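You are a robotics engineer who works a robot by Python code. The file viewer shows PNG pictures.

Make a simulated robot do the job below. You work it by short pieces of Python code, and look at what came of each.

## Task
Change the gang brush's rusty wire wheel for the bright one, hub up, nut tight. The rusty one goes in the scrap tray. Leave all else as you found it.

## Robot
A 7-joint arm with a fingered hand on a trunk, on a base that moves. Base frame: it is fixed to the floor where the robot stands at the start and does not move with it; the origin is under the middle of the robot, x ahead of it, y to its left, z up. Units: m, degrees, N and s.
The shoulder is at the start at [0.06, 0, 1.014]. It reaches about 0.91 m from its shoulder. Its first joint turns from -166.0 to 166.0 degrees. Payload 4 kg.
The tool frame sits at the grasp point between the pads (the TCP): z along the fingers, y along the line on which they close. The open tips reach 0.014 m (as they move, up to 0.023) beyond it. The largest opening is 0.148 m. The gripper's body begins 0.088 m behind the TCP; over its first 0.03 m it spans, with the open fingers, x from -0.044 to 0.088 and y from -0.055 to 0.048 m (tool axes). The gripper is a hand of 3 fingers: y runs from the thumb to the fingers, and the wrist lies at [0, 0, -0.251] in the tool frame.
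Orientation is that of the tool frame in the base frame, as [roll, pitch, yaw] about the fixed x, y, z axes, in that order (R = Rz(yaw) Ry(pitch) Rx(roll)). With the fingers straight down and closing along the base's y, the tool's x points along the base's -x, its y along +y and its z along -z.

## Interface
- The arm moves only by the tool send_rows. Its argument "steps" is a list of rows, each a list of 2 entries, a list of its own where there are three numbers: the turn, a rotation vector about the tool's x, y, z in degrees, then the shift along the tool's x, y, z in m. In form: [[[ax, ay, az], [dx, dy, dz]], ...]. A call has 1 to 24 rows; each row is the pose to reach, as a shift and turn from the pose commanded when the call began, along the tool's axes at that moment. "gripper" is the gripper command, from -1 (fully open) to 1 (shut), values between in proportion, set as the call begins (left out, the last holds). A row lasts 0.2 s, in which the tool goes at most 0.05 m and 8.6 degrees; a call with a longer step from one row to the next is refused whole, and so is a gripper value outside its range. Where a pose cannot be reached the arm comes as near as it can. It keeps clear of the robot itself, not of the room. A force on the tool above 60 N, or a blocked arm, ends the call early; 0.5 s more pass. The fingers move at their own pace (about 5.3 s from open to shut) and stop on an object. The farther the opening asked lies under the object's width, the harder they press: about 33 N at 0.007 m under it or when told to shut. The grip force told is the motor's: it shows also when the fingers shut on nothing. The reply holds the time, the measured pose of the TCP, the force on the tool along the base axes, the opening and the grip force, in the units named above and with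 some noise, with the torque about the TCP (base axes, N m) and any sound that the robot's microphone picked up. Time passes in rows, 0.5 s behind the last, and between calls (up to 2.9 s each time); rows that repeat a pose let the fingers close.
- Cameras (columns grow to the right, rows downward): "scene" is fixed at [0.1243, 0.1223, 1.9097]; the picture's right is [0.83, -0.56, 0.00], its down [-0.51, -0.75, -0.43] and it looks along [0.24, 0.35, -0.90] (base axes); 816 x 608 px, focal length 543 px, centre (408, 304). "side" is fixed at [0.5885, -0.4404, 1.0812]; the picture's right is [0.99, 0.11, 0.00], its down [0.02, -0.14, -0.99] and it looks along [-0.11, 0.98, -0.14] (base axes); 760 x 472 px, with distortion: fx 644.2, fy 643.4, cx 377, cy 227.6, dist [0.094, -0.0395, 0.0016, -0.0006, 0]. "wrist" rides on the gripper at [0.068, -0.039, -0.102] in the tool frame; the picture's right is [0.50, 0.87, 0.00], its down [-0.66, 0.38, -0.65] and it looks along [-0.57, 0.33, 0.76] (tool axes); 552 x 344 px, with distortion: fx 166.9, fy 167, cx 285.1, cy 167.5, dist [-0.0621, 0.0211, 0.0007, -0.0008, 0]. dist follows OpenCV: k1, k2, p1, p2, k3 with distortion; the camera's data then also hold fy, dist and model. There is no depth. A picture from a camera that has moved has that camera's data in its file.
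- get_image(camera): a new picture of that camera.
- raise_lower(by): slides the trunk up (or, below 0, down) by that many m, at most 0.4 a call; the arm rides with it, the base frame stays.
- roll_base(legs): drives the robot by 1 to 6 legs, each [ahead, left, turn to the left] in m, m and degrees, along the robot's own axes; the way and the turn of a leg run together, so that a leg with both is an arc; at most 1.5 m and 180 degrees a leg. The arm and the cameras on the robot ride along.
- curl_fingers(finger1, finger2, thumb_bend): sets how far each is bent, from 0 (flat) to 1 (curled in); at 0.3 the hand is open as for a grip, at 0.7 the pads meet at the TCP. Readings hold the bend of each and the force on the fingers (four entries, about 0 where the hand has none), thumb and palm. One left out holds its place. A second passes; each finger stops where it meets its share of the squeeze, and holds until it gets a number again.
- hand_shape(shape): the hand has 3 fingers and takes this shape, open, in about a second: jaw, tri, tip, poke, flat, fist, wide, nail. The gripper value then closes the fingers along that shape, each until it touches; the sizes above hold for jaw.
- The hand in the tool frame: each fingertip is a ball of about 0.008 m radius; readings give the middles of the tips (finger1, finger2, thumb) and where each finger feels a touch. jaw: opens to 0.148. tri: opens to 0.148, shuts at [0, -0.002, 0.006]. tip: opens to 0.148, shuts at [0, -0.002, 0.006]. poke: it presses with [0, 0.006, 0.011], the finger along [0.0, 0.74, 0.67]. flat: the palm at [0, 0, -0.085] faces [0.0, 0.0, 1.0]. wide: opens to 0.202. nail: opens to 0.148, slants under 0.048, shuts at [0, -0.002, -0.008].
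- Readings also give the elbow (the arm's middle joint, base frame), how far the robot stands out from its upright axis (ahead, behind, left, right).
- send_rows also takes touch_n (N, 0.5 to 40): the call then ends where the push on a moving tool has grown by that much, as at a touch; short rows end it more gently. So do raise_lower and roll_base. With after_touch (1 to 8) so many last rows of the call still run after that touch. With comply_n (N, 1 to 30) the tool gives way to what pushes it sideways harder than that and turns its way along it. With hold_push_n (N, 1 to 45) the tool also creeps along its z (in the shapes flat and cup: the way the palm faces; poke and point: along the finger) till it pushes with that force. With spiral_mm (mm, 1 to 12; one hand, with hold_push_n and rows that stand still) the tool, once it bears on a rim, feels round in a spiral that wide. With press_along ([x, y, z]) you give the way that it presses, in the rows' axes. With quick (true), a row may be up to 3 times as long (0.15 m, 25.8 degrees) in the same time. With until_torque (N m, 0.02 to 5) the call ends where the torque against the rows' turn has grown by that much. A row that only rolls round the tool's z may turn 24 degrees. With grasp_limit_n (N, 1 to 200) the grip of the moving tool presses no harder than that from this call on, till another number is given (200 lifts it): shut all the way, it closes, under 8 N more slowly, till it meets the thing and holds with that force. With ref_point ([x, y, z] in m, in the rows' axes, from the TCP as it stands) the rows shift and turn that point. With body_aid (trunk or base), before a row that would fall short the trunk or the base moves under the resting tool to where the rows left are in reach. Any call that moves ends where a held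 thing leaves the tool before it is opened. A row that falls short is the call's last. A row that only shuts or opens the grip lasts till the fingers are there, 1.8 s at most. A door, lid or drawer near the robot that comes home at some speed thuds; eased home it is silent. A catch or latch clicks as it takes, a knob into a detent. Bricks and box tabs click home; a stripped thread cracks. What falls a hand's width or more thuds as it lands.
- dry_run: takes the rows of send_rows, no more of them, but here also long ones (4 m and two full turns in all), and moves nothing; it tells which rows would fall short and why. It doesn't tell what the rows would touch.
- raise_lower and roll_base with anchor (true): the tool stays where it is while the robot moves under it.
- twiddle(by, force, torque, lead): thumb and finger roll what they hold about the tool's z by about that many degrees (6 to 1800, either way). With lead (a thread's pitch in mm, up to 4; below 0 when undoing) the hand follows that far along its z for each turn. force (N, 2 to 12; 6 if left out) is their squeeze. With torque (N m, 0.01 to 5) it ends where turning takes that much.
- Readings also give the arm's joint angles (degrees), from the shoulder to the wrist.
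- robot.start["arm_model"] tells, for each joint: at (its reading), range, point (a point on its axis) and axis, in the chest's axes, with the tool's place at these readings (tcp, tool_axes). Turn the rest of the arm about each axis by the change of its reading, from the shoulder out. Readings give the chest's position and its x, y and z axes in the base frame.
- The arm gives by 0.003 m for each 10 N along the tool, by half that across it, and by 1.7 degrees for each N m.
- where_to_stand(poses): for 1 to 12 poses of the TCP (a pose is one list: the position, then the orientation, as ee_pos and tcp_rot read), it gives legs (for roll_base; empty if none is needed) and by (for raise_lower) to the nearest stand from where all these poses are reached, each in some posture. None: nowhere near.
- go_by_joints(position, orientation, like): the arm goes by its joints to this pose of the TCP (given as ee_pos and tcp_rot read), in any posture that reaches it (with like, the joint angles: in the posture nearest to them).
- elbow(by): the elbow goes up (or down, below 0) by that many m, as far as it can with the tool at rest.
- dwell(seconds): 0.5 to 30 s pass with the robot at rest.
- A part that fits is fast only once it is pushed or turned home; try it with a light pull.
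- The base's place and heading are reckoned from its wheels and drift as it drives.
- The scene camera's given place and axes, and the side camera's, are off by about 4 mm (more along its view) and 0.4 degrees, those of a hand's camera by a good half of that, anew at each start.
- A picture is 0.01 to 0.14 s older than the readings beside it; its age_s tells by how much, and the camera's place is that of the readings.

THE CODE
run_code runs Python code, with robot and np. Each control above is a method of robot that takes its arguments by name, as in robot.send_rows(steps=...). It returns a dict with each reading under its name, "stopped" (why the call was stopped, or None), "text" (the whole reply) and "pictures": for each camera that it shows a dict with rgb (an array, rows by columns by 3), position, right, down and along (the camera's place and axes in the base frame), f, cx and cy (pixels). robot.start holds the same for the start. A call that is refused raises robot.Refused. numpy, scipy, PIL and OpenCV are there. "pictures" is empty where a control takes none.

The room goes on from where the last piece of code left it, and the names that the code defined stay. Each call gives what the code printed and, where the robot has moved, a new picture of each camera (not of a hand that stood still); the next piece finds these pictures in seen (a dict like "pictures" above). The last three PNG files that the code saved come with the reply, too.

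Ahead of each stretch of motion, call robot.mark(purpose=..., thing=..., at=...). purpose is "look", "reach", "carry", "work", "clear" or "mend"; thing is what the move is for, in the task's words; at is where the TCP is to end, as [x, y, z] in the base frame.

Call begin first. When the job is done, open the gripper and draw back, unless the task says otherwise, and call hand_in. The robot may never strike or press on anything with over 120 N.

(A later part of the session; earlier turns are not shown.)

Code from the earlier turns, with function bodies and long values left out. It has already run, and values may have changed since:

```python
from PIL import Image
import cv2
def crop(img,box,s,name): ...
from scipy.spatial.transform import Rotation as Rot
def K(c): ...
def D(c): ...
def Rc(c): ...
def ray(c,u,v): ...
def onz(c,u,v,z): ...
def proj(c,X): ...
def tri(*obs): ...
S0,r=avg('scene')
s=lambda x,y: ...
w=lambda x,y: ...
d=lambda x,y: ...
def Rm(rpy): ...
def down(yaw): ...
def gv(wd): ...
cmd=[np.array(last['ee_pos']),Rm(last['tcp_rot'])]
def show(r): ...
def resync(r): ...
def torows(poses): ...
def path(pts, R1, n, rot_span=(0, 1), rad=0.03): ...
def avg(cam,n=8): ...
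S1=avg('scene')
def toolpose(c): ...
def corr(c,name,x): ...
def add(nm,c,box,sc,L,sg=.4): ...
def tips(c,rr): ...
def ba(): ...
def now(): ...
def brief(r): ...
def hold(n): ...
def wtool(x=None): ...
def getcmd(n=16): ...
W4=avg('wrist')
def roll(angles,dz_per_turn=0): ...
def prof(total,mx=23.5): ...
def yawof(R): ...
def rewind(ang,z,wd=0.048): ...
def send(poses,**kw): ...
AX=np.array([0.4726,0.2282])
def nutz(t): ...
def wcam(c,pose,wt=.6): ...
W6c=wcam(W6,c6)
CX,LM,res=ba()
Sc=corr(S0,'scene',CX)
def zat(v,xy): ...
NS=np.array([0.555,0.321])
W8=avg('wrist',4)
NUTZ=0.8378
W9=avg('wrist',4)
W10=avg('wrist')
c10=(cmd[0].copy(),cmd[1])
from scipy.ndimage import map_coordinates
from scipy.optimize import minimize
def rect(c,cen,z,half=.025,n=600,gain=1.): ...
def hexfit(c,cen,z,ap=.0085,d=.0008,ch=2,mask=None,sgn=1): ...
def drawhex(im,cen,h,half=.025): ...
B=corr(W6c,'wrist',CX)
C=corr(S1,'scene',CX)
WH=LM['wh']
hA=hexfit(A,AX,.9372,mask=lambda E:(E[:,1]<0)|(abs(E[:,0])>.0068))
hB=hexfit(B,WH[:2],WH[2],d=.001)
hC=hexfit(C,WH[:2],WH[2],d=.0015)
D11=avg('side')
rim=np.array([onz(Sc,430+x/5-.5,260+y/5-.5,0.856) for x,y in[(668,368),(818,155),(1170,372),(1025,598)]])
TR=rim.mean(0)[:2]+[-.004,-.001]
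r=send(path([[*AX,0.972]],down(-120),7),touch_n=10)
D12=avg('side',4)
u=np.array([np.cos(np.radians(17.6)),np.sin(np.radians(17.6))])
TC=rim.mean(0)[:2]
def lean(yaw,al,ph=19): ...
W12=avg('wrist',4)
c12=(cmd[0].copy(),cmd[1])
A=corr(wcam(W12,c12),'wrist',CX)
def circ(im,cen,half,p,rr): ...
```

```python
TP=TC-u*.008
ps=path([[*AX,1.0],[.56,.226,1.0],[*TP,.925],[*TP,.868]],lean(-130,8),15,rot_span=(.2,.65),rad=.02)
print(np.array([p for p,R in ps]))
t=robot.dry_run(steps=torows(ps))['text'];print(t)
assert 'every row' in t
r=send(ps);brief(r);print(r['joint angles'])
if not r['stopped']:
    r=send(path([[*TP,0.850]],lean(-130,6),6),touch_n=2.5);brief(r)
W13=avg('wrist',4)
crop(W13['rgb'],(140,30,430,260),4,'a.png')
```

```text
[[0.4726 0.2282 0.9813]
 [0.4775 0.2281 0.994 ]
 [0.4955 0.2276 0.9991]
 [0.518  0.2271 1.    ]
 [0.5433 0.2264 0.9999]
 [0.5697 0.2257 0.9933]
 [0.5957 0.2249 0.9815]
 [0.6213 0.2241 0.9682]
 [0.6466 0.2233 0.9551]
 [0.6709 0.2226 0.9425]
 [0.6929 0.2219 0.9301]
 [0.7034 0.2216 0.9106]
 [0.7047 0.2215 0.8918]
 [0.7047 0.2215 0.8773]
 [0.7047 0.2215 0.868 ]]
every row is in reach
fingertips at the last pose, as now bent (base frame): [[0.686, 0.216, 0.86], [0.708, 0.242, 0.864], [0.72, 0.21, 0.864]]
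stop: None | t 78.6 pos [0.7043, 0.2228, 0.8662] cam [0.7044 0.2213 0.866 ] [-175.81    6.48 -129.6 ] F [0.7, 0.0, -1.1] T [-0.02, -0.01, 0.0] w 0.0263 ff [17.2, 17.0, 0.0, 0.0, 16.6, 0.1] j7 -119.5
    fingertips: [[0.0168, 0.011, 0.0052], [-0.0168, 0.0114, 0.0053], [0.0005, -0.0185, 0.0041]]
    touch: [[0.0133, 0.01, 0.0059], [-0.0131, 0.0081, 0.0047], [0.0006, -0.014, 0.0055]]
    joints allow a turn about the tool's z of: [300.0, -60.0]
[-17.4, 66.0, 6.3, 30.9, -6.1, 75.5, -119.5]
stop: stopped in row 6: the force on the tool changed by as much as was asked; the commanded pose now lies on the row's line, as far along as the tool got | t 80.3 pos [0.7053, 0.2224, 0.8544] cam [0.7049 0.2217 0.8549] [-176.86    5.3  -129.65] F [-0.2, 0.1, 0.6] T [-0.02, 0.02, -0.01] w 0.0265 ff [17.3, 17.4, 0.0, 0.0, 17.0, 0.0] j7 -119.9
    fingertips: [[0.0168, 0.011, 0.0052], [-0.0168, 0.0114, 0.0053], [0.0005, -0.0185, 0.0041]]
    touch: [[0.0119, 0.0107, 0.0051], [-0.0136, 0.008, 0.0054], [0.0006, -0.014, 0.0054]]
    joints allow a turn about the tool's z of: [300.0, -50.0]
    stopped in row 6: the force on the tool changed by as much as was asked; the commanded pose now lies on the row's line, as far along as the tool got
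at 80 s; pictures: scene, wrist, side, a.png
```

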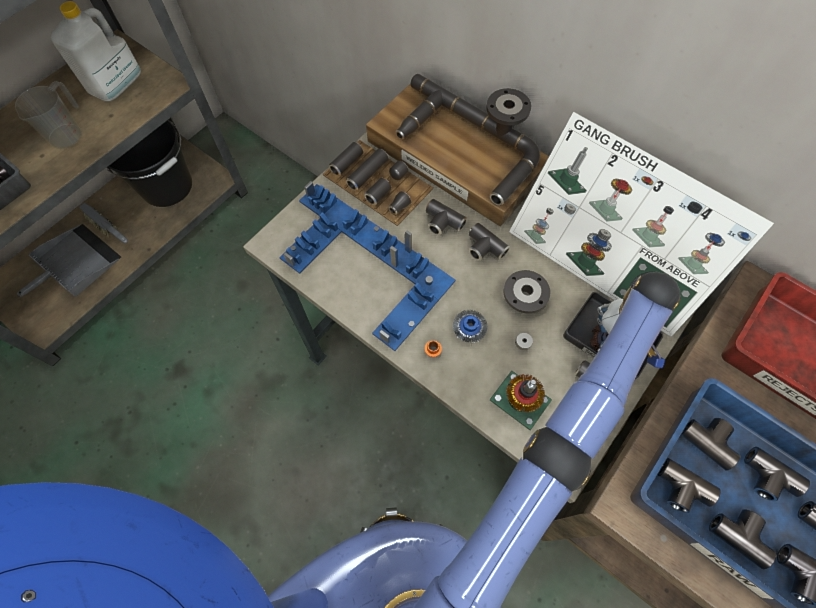

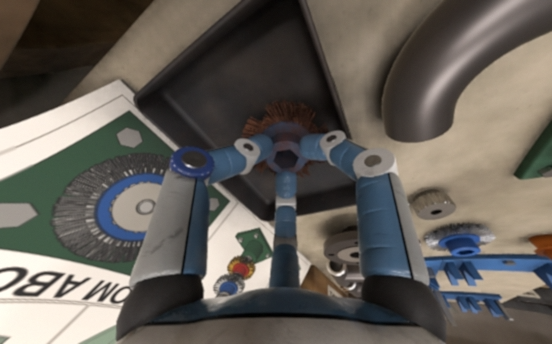

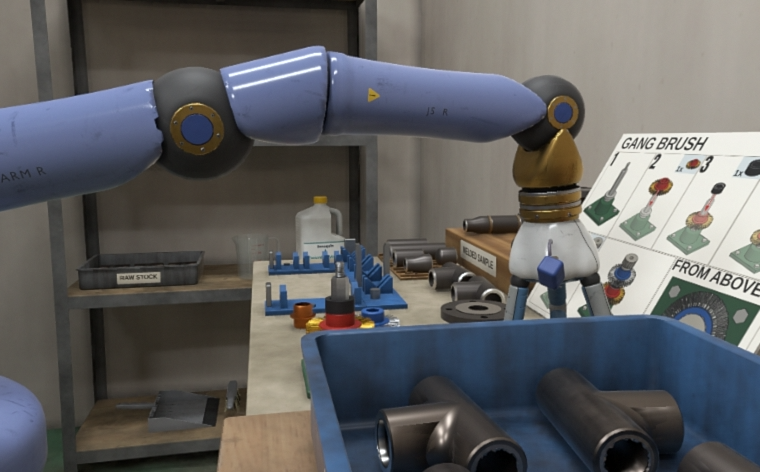

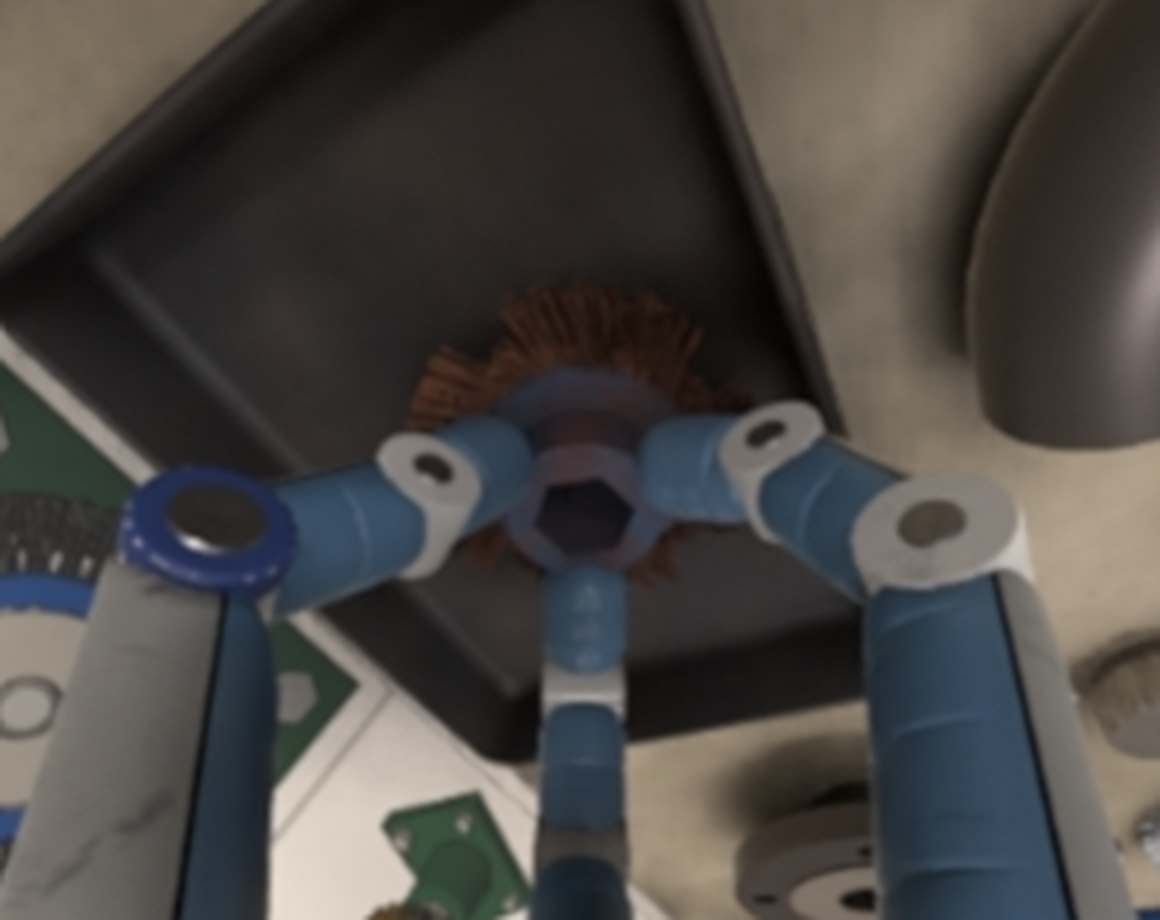

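```python
D13=avg('side');S13=avg('scene')
cmd[0]=np.array([*TP,.8543]);cmd[1]=lean(-130,6.45)
robot.mark(purpose='clear',thing='rusty wire wheel',at=[*TP,0.89])
T2=TP+u*.003
ps=[(np.array([*(TP+u*.001*k),.8545]),lean(-130,6.5+.15*k)) for k in (1,2,3)]+[(np.array([*T2,z]),lean(-130,a)) for z,a in((.860,7.2),(.870,7.7),(.884,8.5))]
t=robot.dry_run(steps=torows(ps))['text'];assert 'every row' in t,t
r=send(ps,gripper=gv(.040));brief(r)
robot.mark(purpose='reach',thing='bright wire wheel',at=[.4857,.4147,0.85])
WB=np.array([.4857,.4147])
ps=path([[.68,.24,.92],[*WB,.92],[*WB,.855]],down(-106),14,rot_span=(.15,.75),rad=.04)
t=robot.dry_run(steps=torows(ps))['text'];assert 'every row' in t,t
if not r['stopped']:
    r=send(ps,gripper=gv(.056));brief(r);getcmd()
W14=avg('wrist');D14=avg('side');c14=(cmd[0].copy(),cmd[1])
crop(W14['rgb'],(235,100,335,200),10,'a.png')
crop(D14['rgb'],(325,265,425,335),11,'c.png')
crop(D13['rgb'],(315,252,365,322),16,'b.png')
```

```text
stop: None | t 81.9 pos [0.7073, 0.2223, 0.8856] cam [0.707  0.2214 0.8839] [-175.52    6.77 -129.54] F [-0.3, 0.3, 0.5] T [0.01, -0.02, -0.01] w 0.0405 ff [0.0, 0.0, 0.0, 0.0, 0.0, 0.1] j7 -119.8
    fingertips: [[0.0239, 0.0157, 0.0051], [-0.0231, 0.0146, 0.0055], [0.0003, -0.0272, 0.0057]]
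    joints allow a turn about the tool's z of: [300.0, -50.0]
stop: None | t 85.1 pos [0.4857, 0.4137, 0.8555] cam [0.4867 0.414  0.8557] [ 179.89   -0.33 -105.87] F [0.4, -0.2, -0.2] T [0.0, -0.02, -0.01] w 0.0562 ff [0.0, 0.0, 0.0, 0.0, 0.1, 0.1] j7 -114.1
    fingertips: [[0.0309, 0.0176, 0.0053], [-0.0318, 0.0179, 0.0067], [0.0001, -0.0362, 0.0064]]
    joints allow a turn about the tool's z of: [320.0, -70.0]
cmd [0.4853 0.4147 0.8563] [ 179.78   -0.12 -105.93] n 11 rms 0.00027
at 85 s; pictures: scene, wrist, side, a.png, c.png, b.png
```

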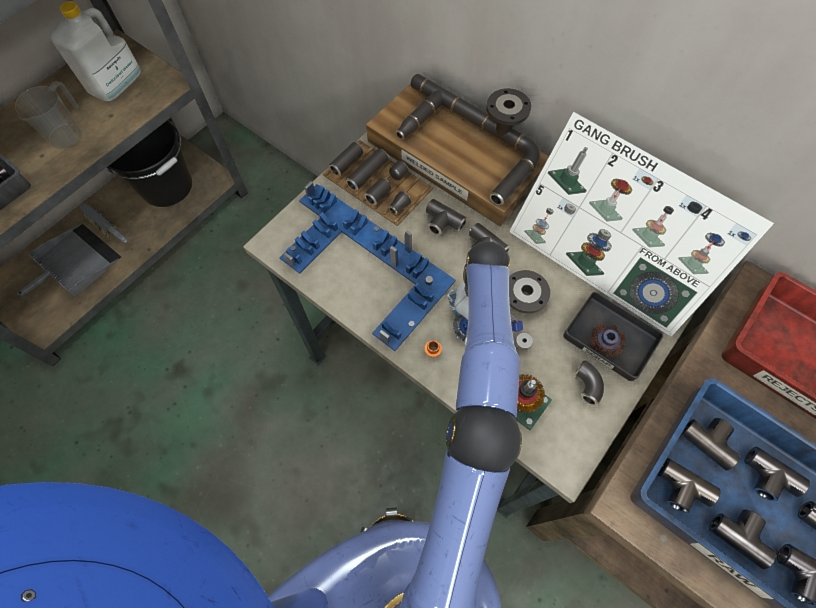

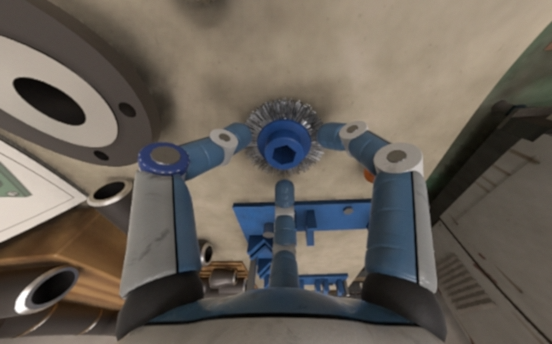

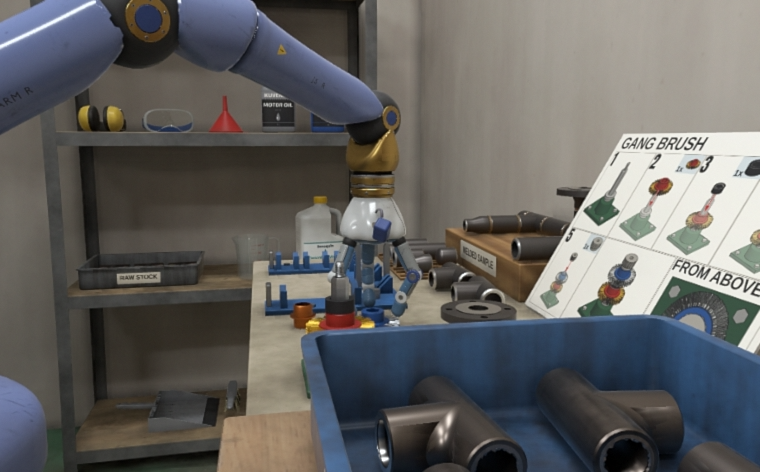

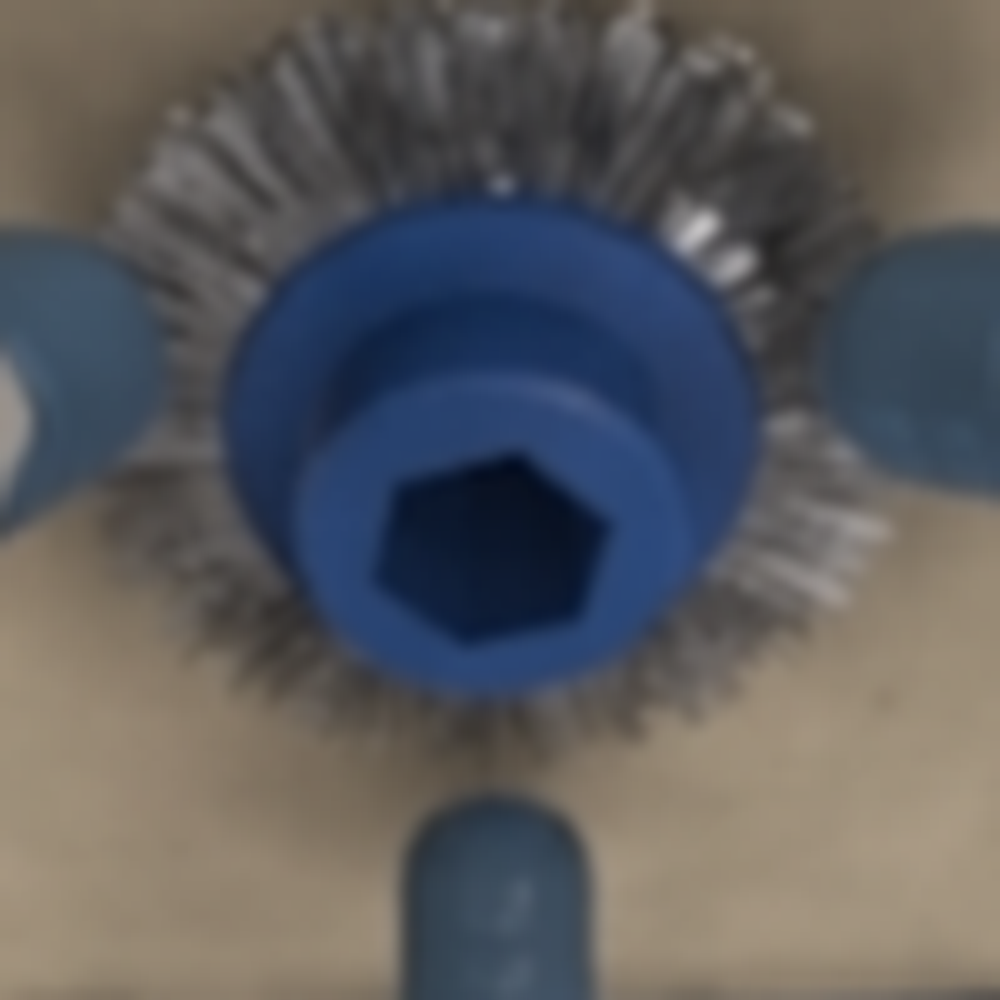

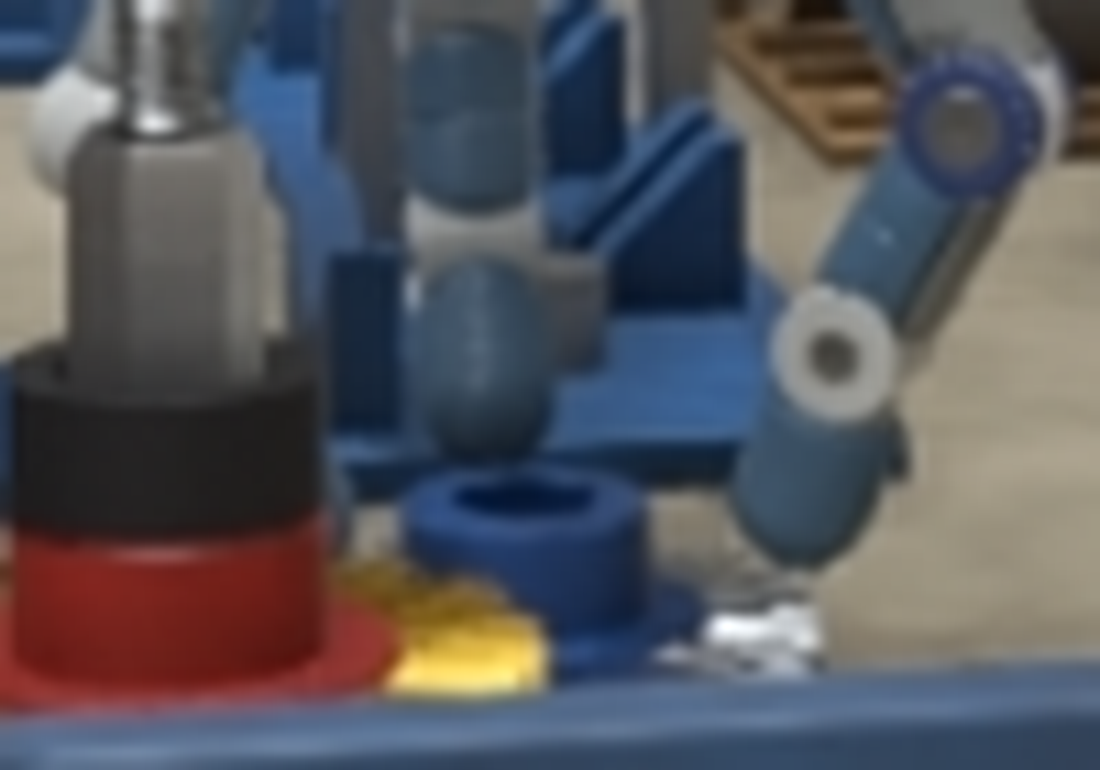

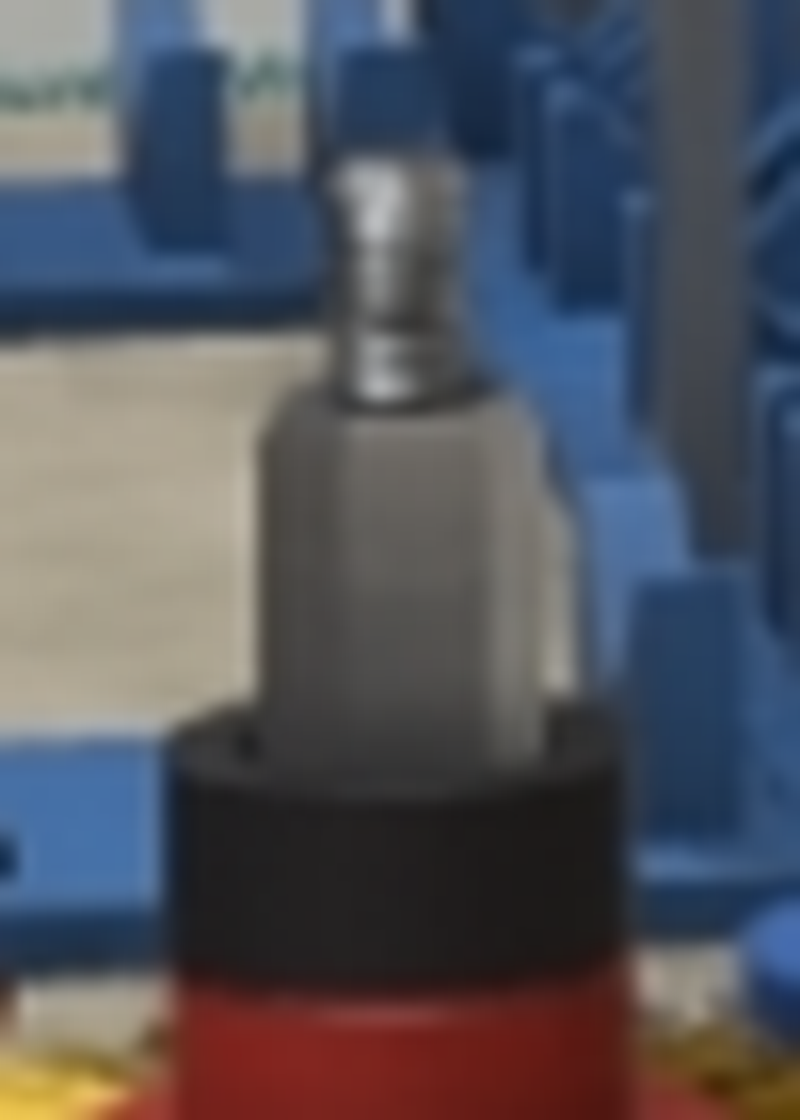

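```python
def tcam(c):
    o=wtool(CX);o['fl']=c['fl'];return o
print('rusty in tool',hexfit(tcam(W12),[0,0],.002),hexfit(tcam(W13),[0,0],.002))
A=corr(wcam(W14,c14),'wrist',CX);h=hexfit(A,WB,.8478);print(h,hexfit(tcam(W14),[0,0],.008))
G=(h[0]+WB)/2;assert np.linalg.norm(G-WB)<.003
r=send([(np.array([*G,.852]),down(-106)),(np.array([*G,.8497]),down(-106))],gripper=gv(.045));print(r['wrist_force'],r['ee_pos'])
r=send(hold(1),gripper=1,grasp_limit_n=20);brief(r)
W15=avg('wrist');D15=avg('side')
print('bright in tool',hexfit(tcam(W15),[0,0],.002))
crop(W15['rgb'],(235,100,335,200),10,'a.png')
crop(D15['rgb'],(325,265,425,335),11,'c.png')
```

```text
rusty in tool (array([0.    , 0.0008]), np.float64(48.920244250607766), np.float64(8.520462390163091), np.float64(-29.790385079572022)) (array([-0.    ,  0.0011]), np.float64(48.47055505272571), np.float64(8.536382718777315), np.float64(-28.86997908227079))
(array([0.4861, 0.4158]), np.float64(30.972009646016843), np.float64(8.481244512413028), np.float64(-45.51791840069022)) (array([-0.0012,  0.    ]), np.float64(43.05587814980957), np.float64(8.468535218136916), np.float64(-45.56636569031401))
[-0.4, 0.1, -0.3] [0.4853, 0.4148, 0.8501]
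stop: None | t 87.3 pos [0.4853, 0.4148, 0.8499] cam [0.4862 0.4138 0.8494] [ 179.9    -0.28 -105.88] F [-0.8, 0.7, -0.3] T [0.0, 0.03, 0.02] w 0.0269 ff [10.4, 12.1, 0.1, 0.1, 11.2, 0.0] j7 -114.0
    mean force: [0.07, 0.14, 0.08]
    fingertips: [[0.0173, 0.0097, 0.0044], [-0.0178, 0.0106, 0.0059], [-0.0003, -0.0204, 0.0049]]
    touch: [[0.0118, 0.009, 0.0052], [-0.0141, 0.0069, 0.0065], [0.0003, -0.0154, 0.0049]]
    joints allow a turn about the tool's z of: [320.0, -70.0]
bright in tool (array([-0.0009, -0.0004]), np.float64(48.985338546066515), np.float64(8.572744686152205), np.float64(-36.955807419194656))
at 87 s; pictures: scene, wrist, side, a.png, c.png
```

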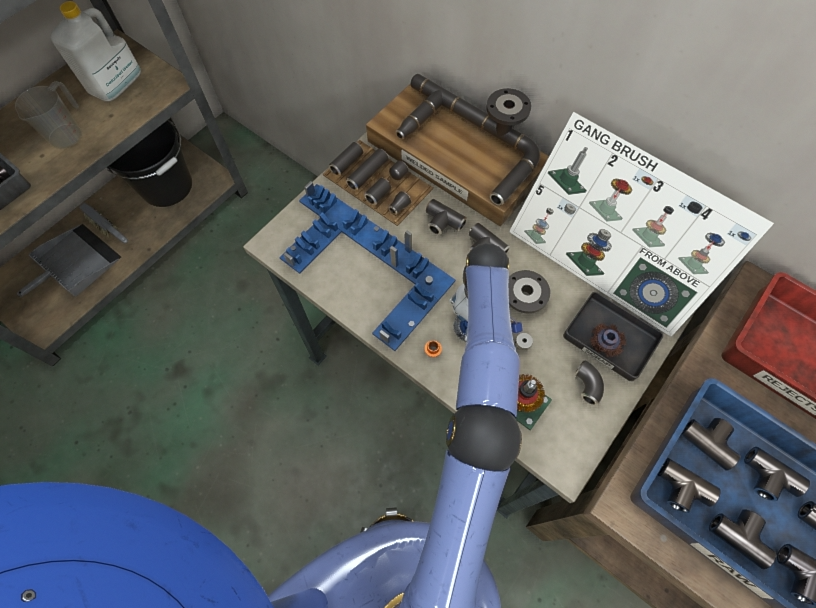

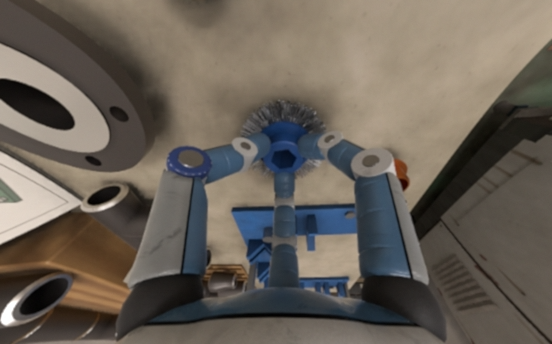

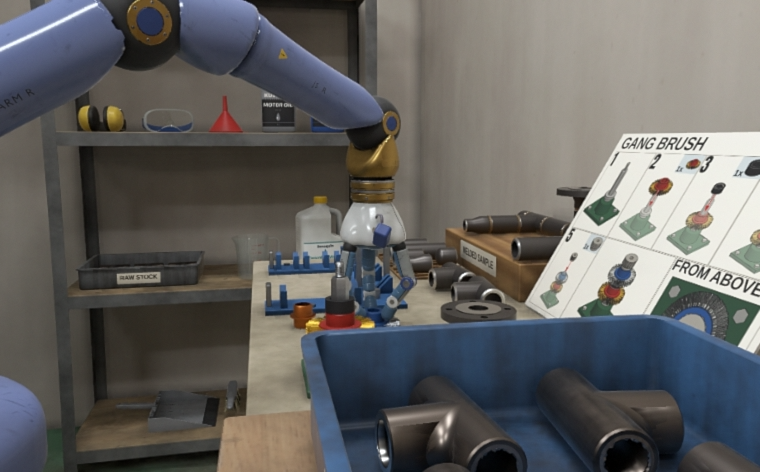

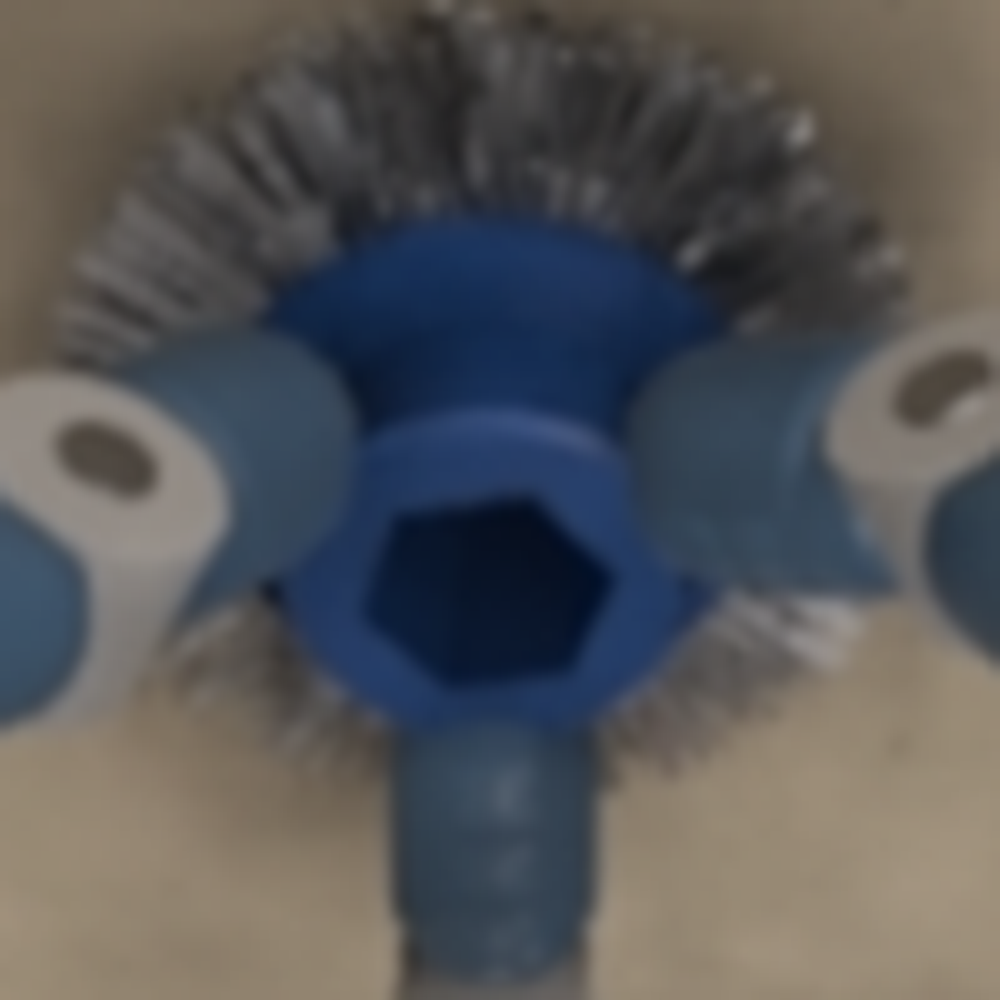

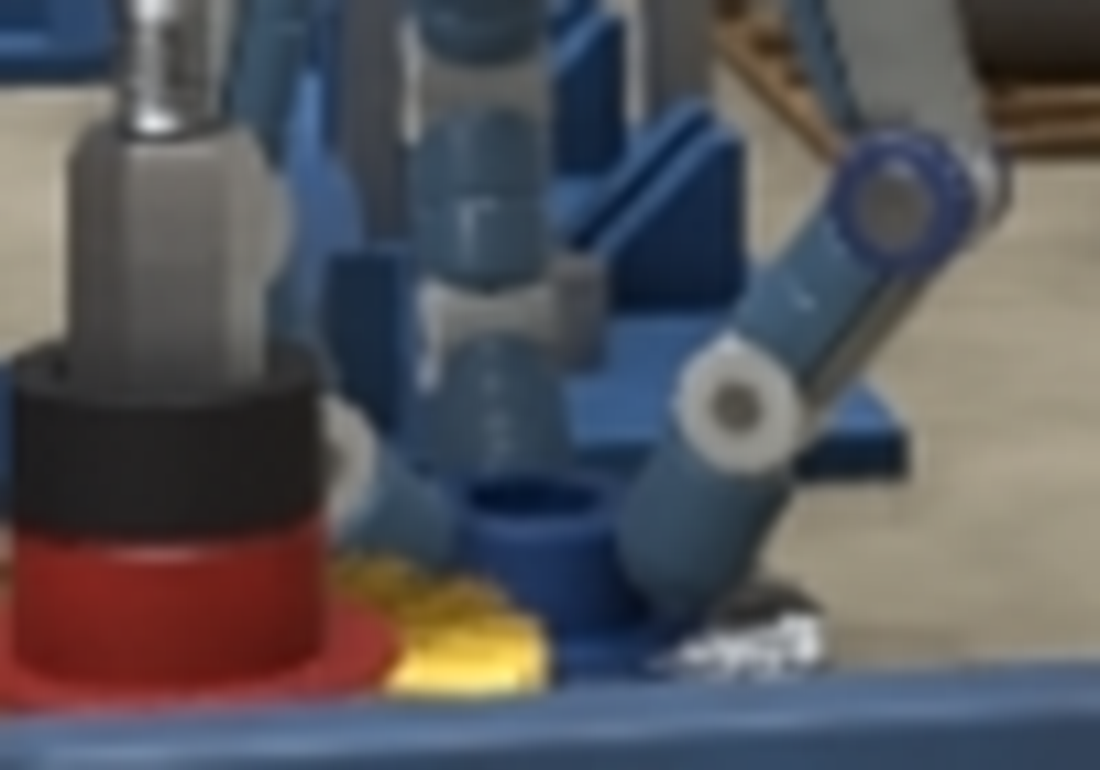

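```python
robot.mark(purpose='carry',thing='bright wire wheel',at=[*AX,0.939])
ps=path([[*G,.90],[.479,.32,1.005],[*AX,1.005],[*AX,.984]],down(-114.7),15,rot_span=(.2,.8),rad=.025)
print(np.array([p for p,R in ps]))
r=send(ps);brief(r);getcmd(24)
W16=avg('wrist');D16=avg('side')
print('bright in tool',hexfit(tcam(W16),[0,0],.002))
crop(W16['rgb'],(225,70,345,190),9,'a.png')
crop(D16['rgb'],(280,190,410,320),8,'c.png')
```

```text
[[0.4859 0.4152 0.8582]
 [0.4859 0.4152 0.8714]
 [0.4858 0.4131 0.8884]
 [0.4851 0.4046 0.9069]
 [0.4842 0.3913 0.9257]
 [0.483  0.375  0.9444]
 [0.4817 0.3576 0.9636]
 [0.4804 0.3399 0.9831]
 [0.479  0.3192 0.9981]
 [0.4773 0.2951 1.0038]
 [0.4757 0.2722 1.005 ]
 [0.4742 0.2518 1.005 ]
 [0.4731 0.2349 1.0025]
 [0.4726 0.2282 0.9925]
 [0.4726 0.2282 0.984 ]]
stop: None | t 90.7 pos [0.4711, 0.2296, 0.9828] cam [0.4728 0.2291 0.9827] [-179.94   -0.32 -114.6 ] F [0.6, -0.1, -1.1] T [0.03, 0.0, 0.0] w 0.0269 ff [16.0, 16.9, 0.0, 0.0, 17.1, 0.0] j7 -123.1
    fingertips: [[0.0156, 0.0102, 0.0058], [-0.0185, 0.0101, 0.0046], [0.0006, -0.0195, 0.0052]]
    touch: [[0.0117, 0.008, 0.0047], [-0.0146, 0.0064, 0.0051], [0.0016, -0.016, 0.0046]]
    joints allow a turn about the tool's z of: [340.0, -50.0]
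cmd [0.4726 0.2282 0.9841] [-179.97   -0.08 -114.65] n 24 rms 0.00027
bright in tool (array([-0.0011, -0.0004]), np.float64(49.74769894288644), np.float64(8.584211961015004), np.float64(-40.407923728420265))
at 91 s; pictures: scene, wrist, side, a.png, c.png
```

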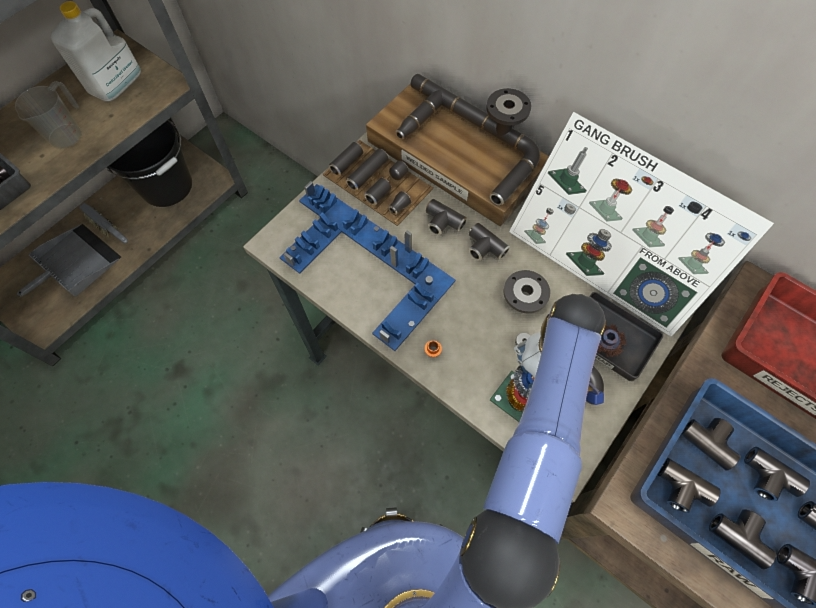

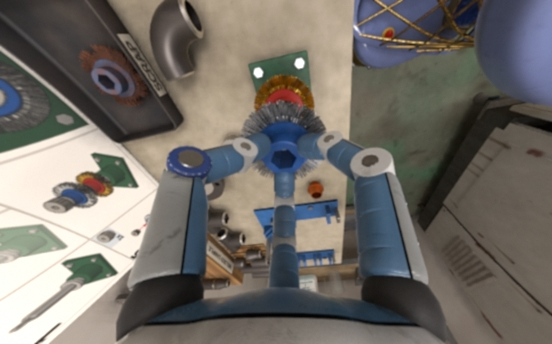

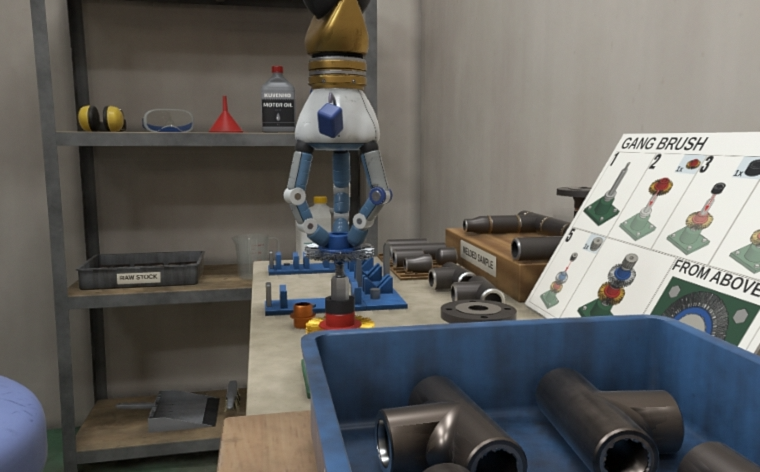

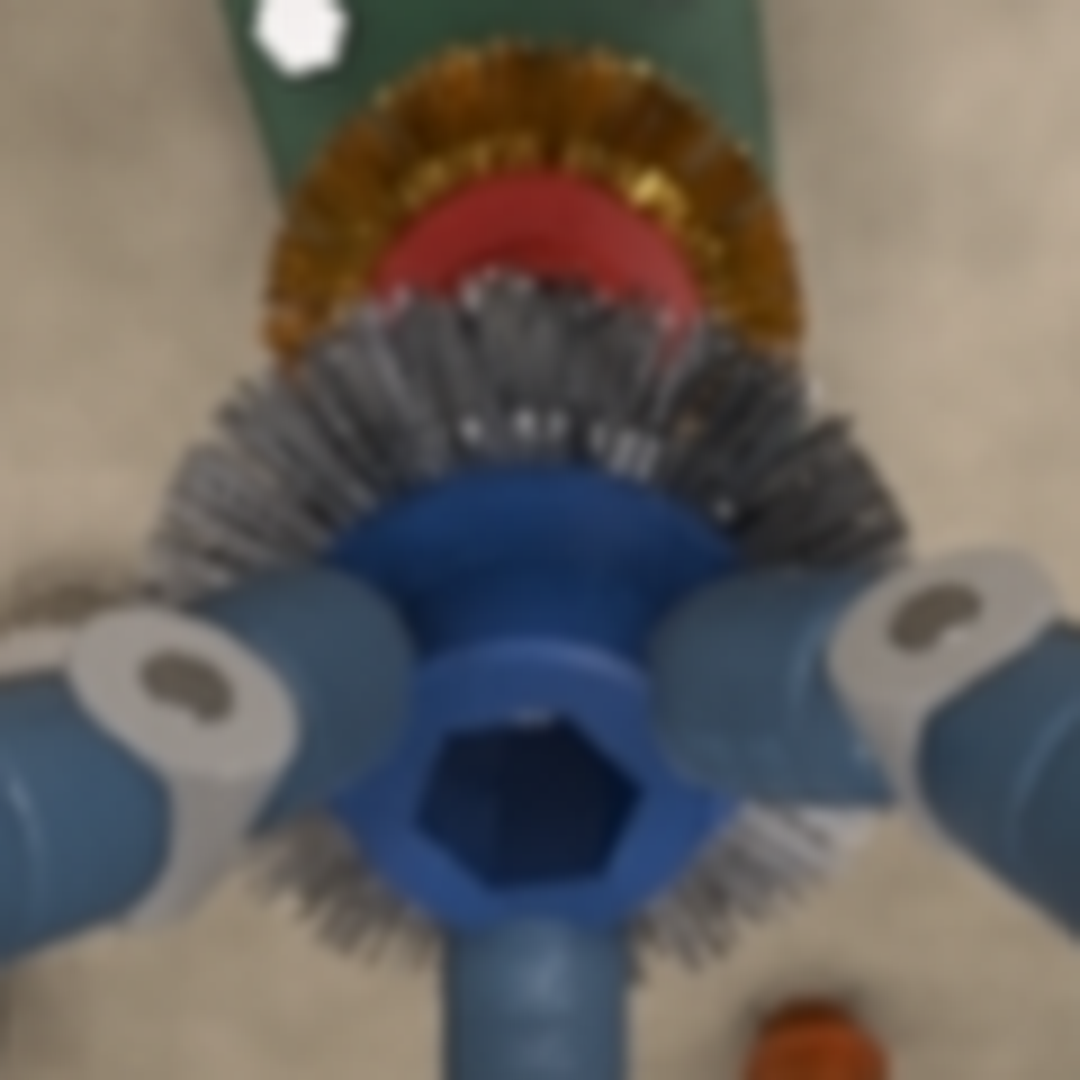

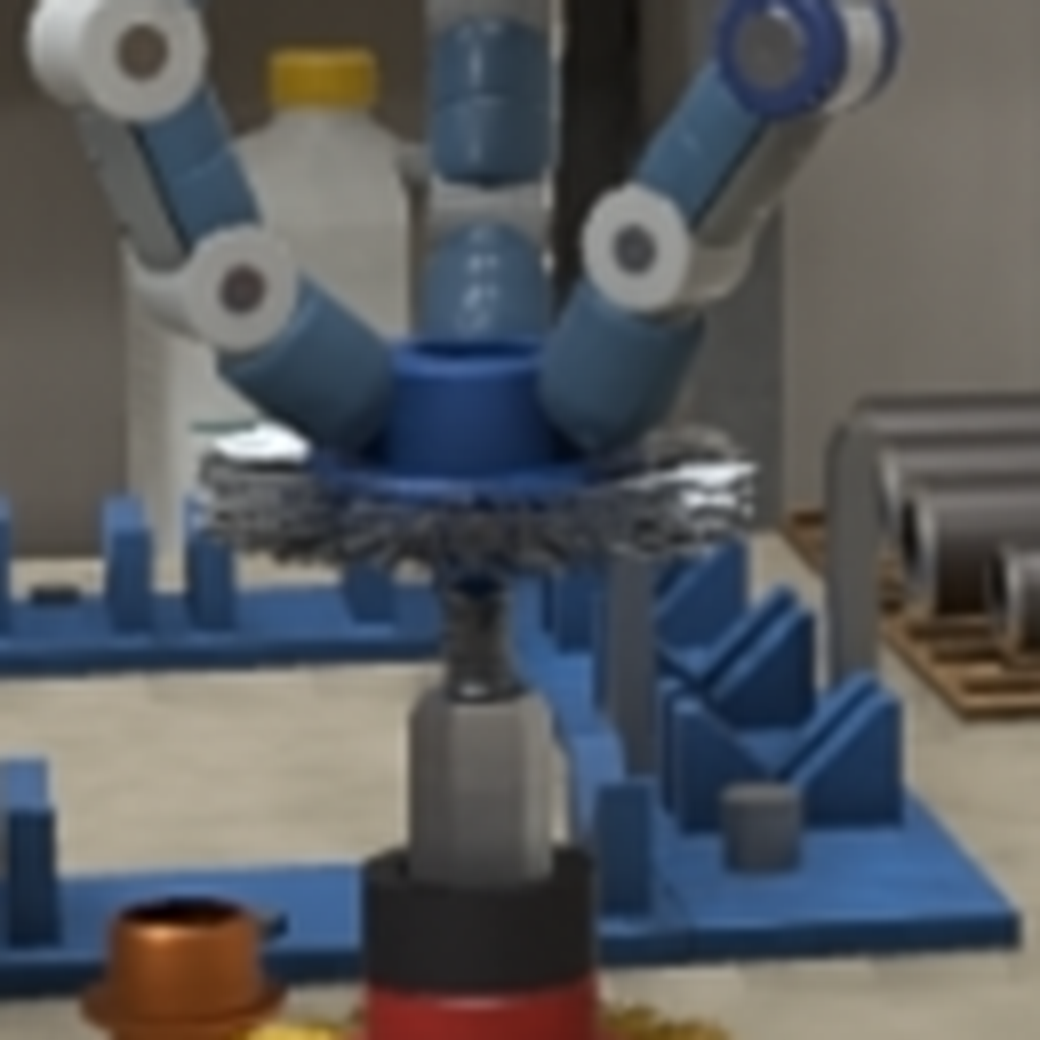

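```python
IP=AX+[-.0002,-.0011]
ps=[(np.array([*IP,z]),down(-114.2)) for z in np.linspace(.980,.936,12)]
r=send(ps,touch_n=6);brief(r);getcmd(20)
W17=avg('wrist');D17=avg('side')
crop(W17['rgb'],(225,80,345,200),9,'a.png')
crop(D17['rgb'],(280,215,410,345),8,'c.png')
```

```text
stop: stopped in row 12: the force on the tool changed by as much as was asked; the commanded pose now lies on the row's line, as far along as the tool got | t 93.9 pos [0.4725, 0.2277, 0.939] cam [0.4736 0.2265 0.9379] [-179.96   -0.12 -114.36] F [-1.0, 0.7, -0.3] T [0.07, 0.0, 0.01] w 0.0282 ff [16.9, 17.8, 0.0, 0.0, 18.8, 0.1] j7 -123.1
    fingertips: [[0.0156, 0.0102, 0.0058], [-0.0185, 0.0101, 0.0046], [0.0006, -0.0195, 0.0052]]
    touch: [[0.0118, 0.0075, 0.0047], [-0.0141, 0.0072, 0.0044], [0.0005, -0.0149, 0.005]]
    joints allow a turn about the tool's z of: [340.0, -90.0]
    stopped in row 12: the force on the tool changed by as much as was asked; the commanded pose now lies on the row's line, as far along as the tool got
cmd [0.4724 0.2272 0.9385] [ 179.93    0.05 -114.2 ] n 18 rms 0.00027
at 94 s; pictures: scene, wrist, side, a.png, c.png
```

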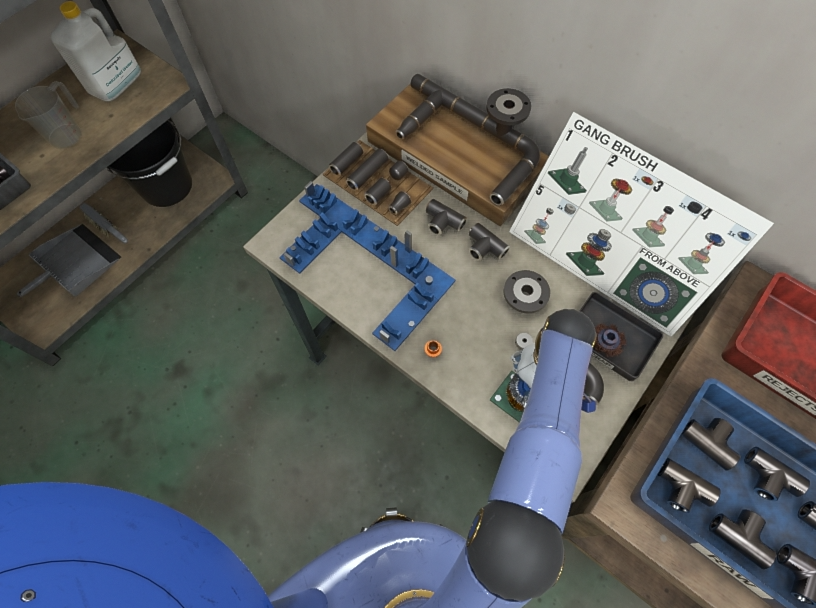

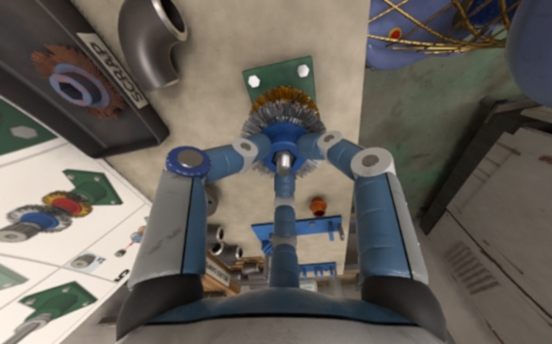

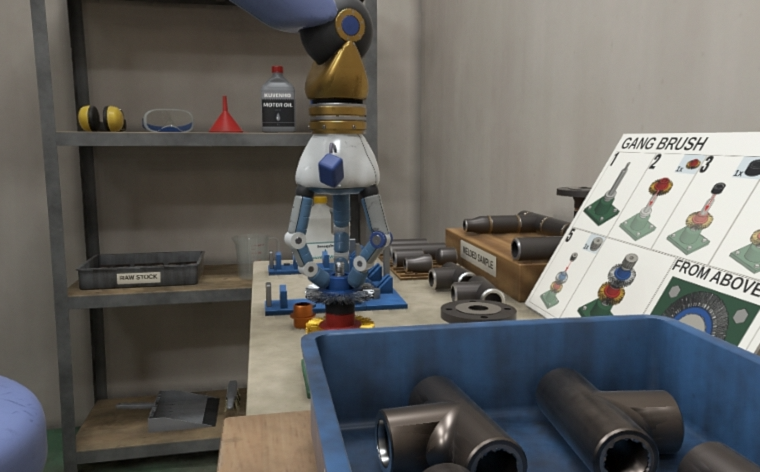

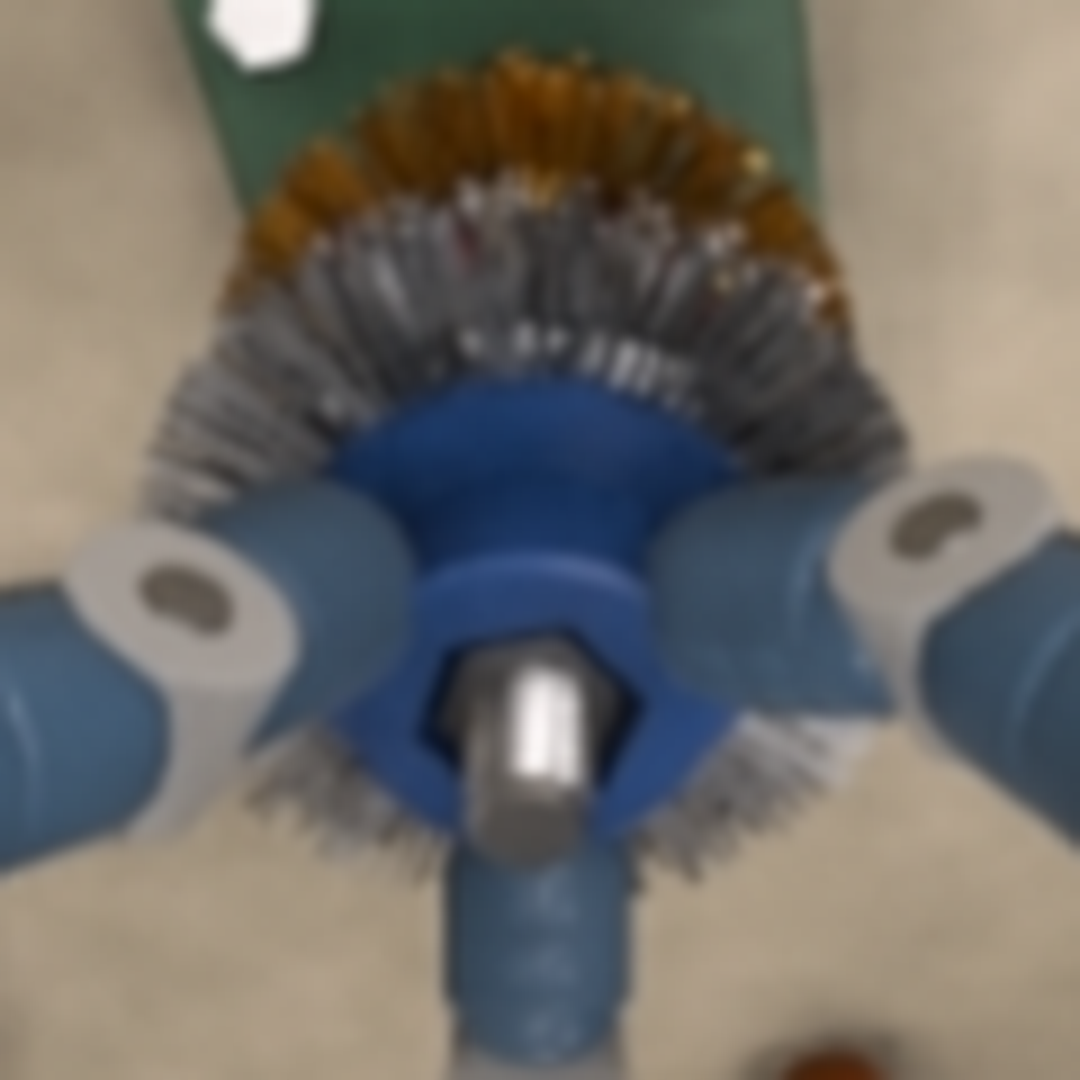

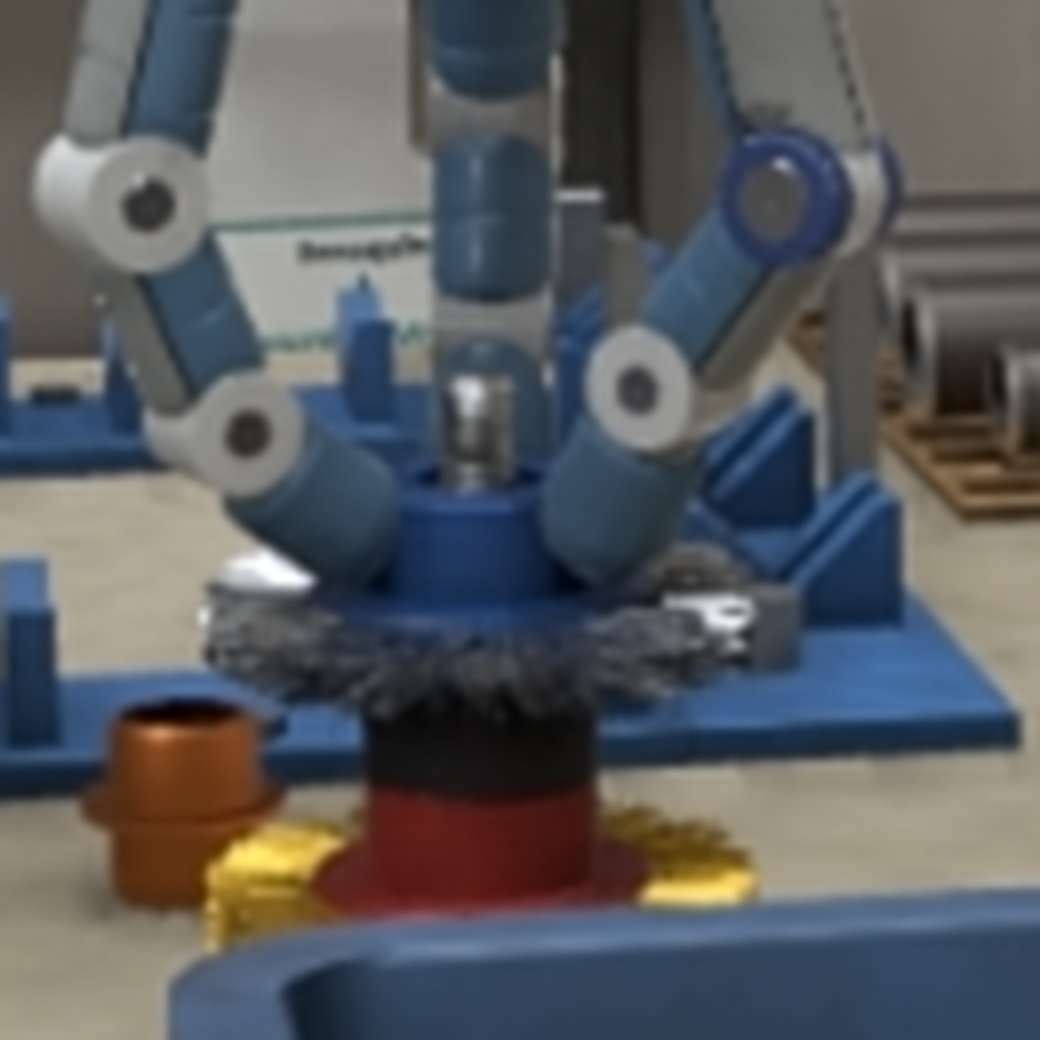

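```python
def hole(c,z=-.003):
    im=c['fl'].mean(2)[155:173,274:296];th=(np.median(im)+im.min())/2;m=np.clip(th-im,0,None)
    from scipy.ndimage import label
    L,n=label(m>0);k=L[np.unravel_index(np.argmin(im[3:-3,4:-4]),im[3:-3,4:-4].shape)[0]+3,np.unravel_index(np.argmin(im[3:-3,4:-4]),im[3:-3,4:-4].shape)[1]+4]
    yy,xx=np.nonzero(L==k);uu,vv=xx.mean()+274,yy.mean()+155
    return round(uu,2),round(vv,2),onz(wtool(CX),uu,vv,z)
print(hole(W4),hole(W8),hole(W9))
assert np.linalg.norm(hole(W9)[2][:2])<.003
robot.mark(purpose='clear',thing='bright wire wheel',at=[*IP,0.99])
r=send([(np.array([*IP,.9389]),down(-114.2))]*3,gripper=gv(0.056));print(r['gripper_width'],r['wrist_force'])
robot.mark(purpose='reach',thing='nut',at=[*NS,NUTZ])
ps=path([[*IP,.995],[*NS,.995],[*NS,.843]],down(-80),16,rot_span=(.15,.65),rad=.02)+[(np.array([*NS,NUTZ]),down(-80))]
r=send(ps);brief(r)
W18=avg('wrist');print(hole(W18));D18=avg('side')
crop(W18['rgb'],(225,100,345,200),9,'a.png')
crop(D18['rgb'],(295,245,405,335),10,'c.png')
```

```text
(np.float64(284.43), np.float64(163.71), array([-0.0007,  0.0007, -0.003 ])) (np.float64(283.59), np.float64(161.47), array([ 0.0008, -0.0009, -0.003 ])) (np.float64(283.65), np.float64(161.41), array([ 0.0009, -0.0009, -0.003 ]))
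0.0512 [0.3, 0.4, 0.4]
stop: None | t 98.8 pos [0.555, 0.3206, 0.8376] cam [0.5567 0.3197 0.8377] [-179.88   -0.03  -80.1 ] F [-0.6, 0.1, 0.0] T [0.0, -0.04, -0.03] w 0.0566 ff [0.1, 0.0, 0.0, 0.1, 0.1, 0.0] j7 -148.8
    fingertips: [[0.0314, 0.0182, 0.006], [-0.0309, 0.0184, 0.0054], [-0.0003, -0.0364, 0.0055]]
    joints allow a turn about the tool's z of: [360.0, -30.0]
(np.float64(282.48), np.float64(162.72), array([-0.0006, -0.0011, -0.003 ]))
at 99 s; pictures: scene, wrist, side, a.png, c.png
```

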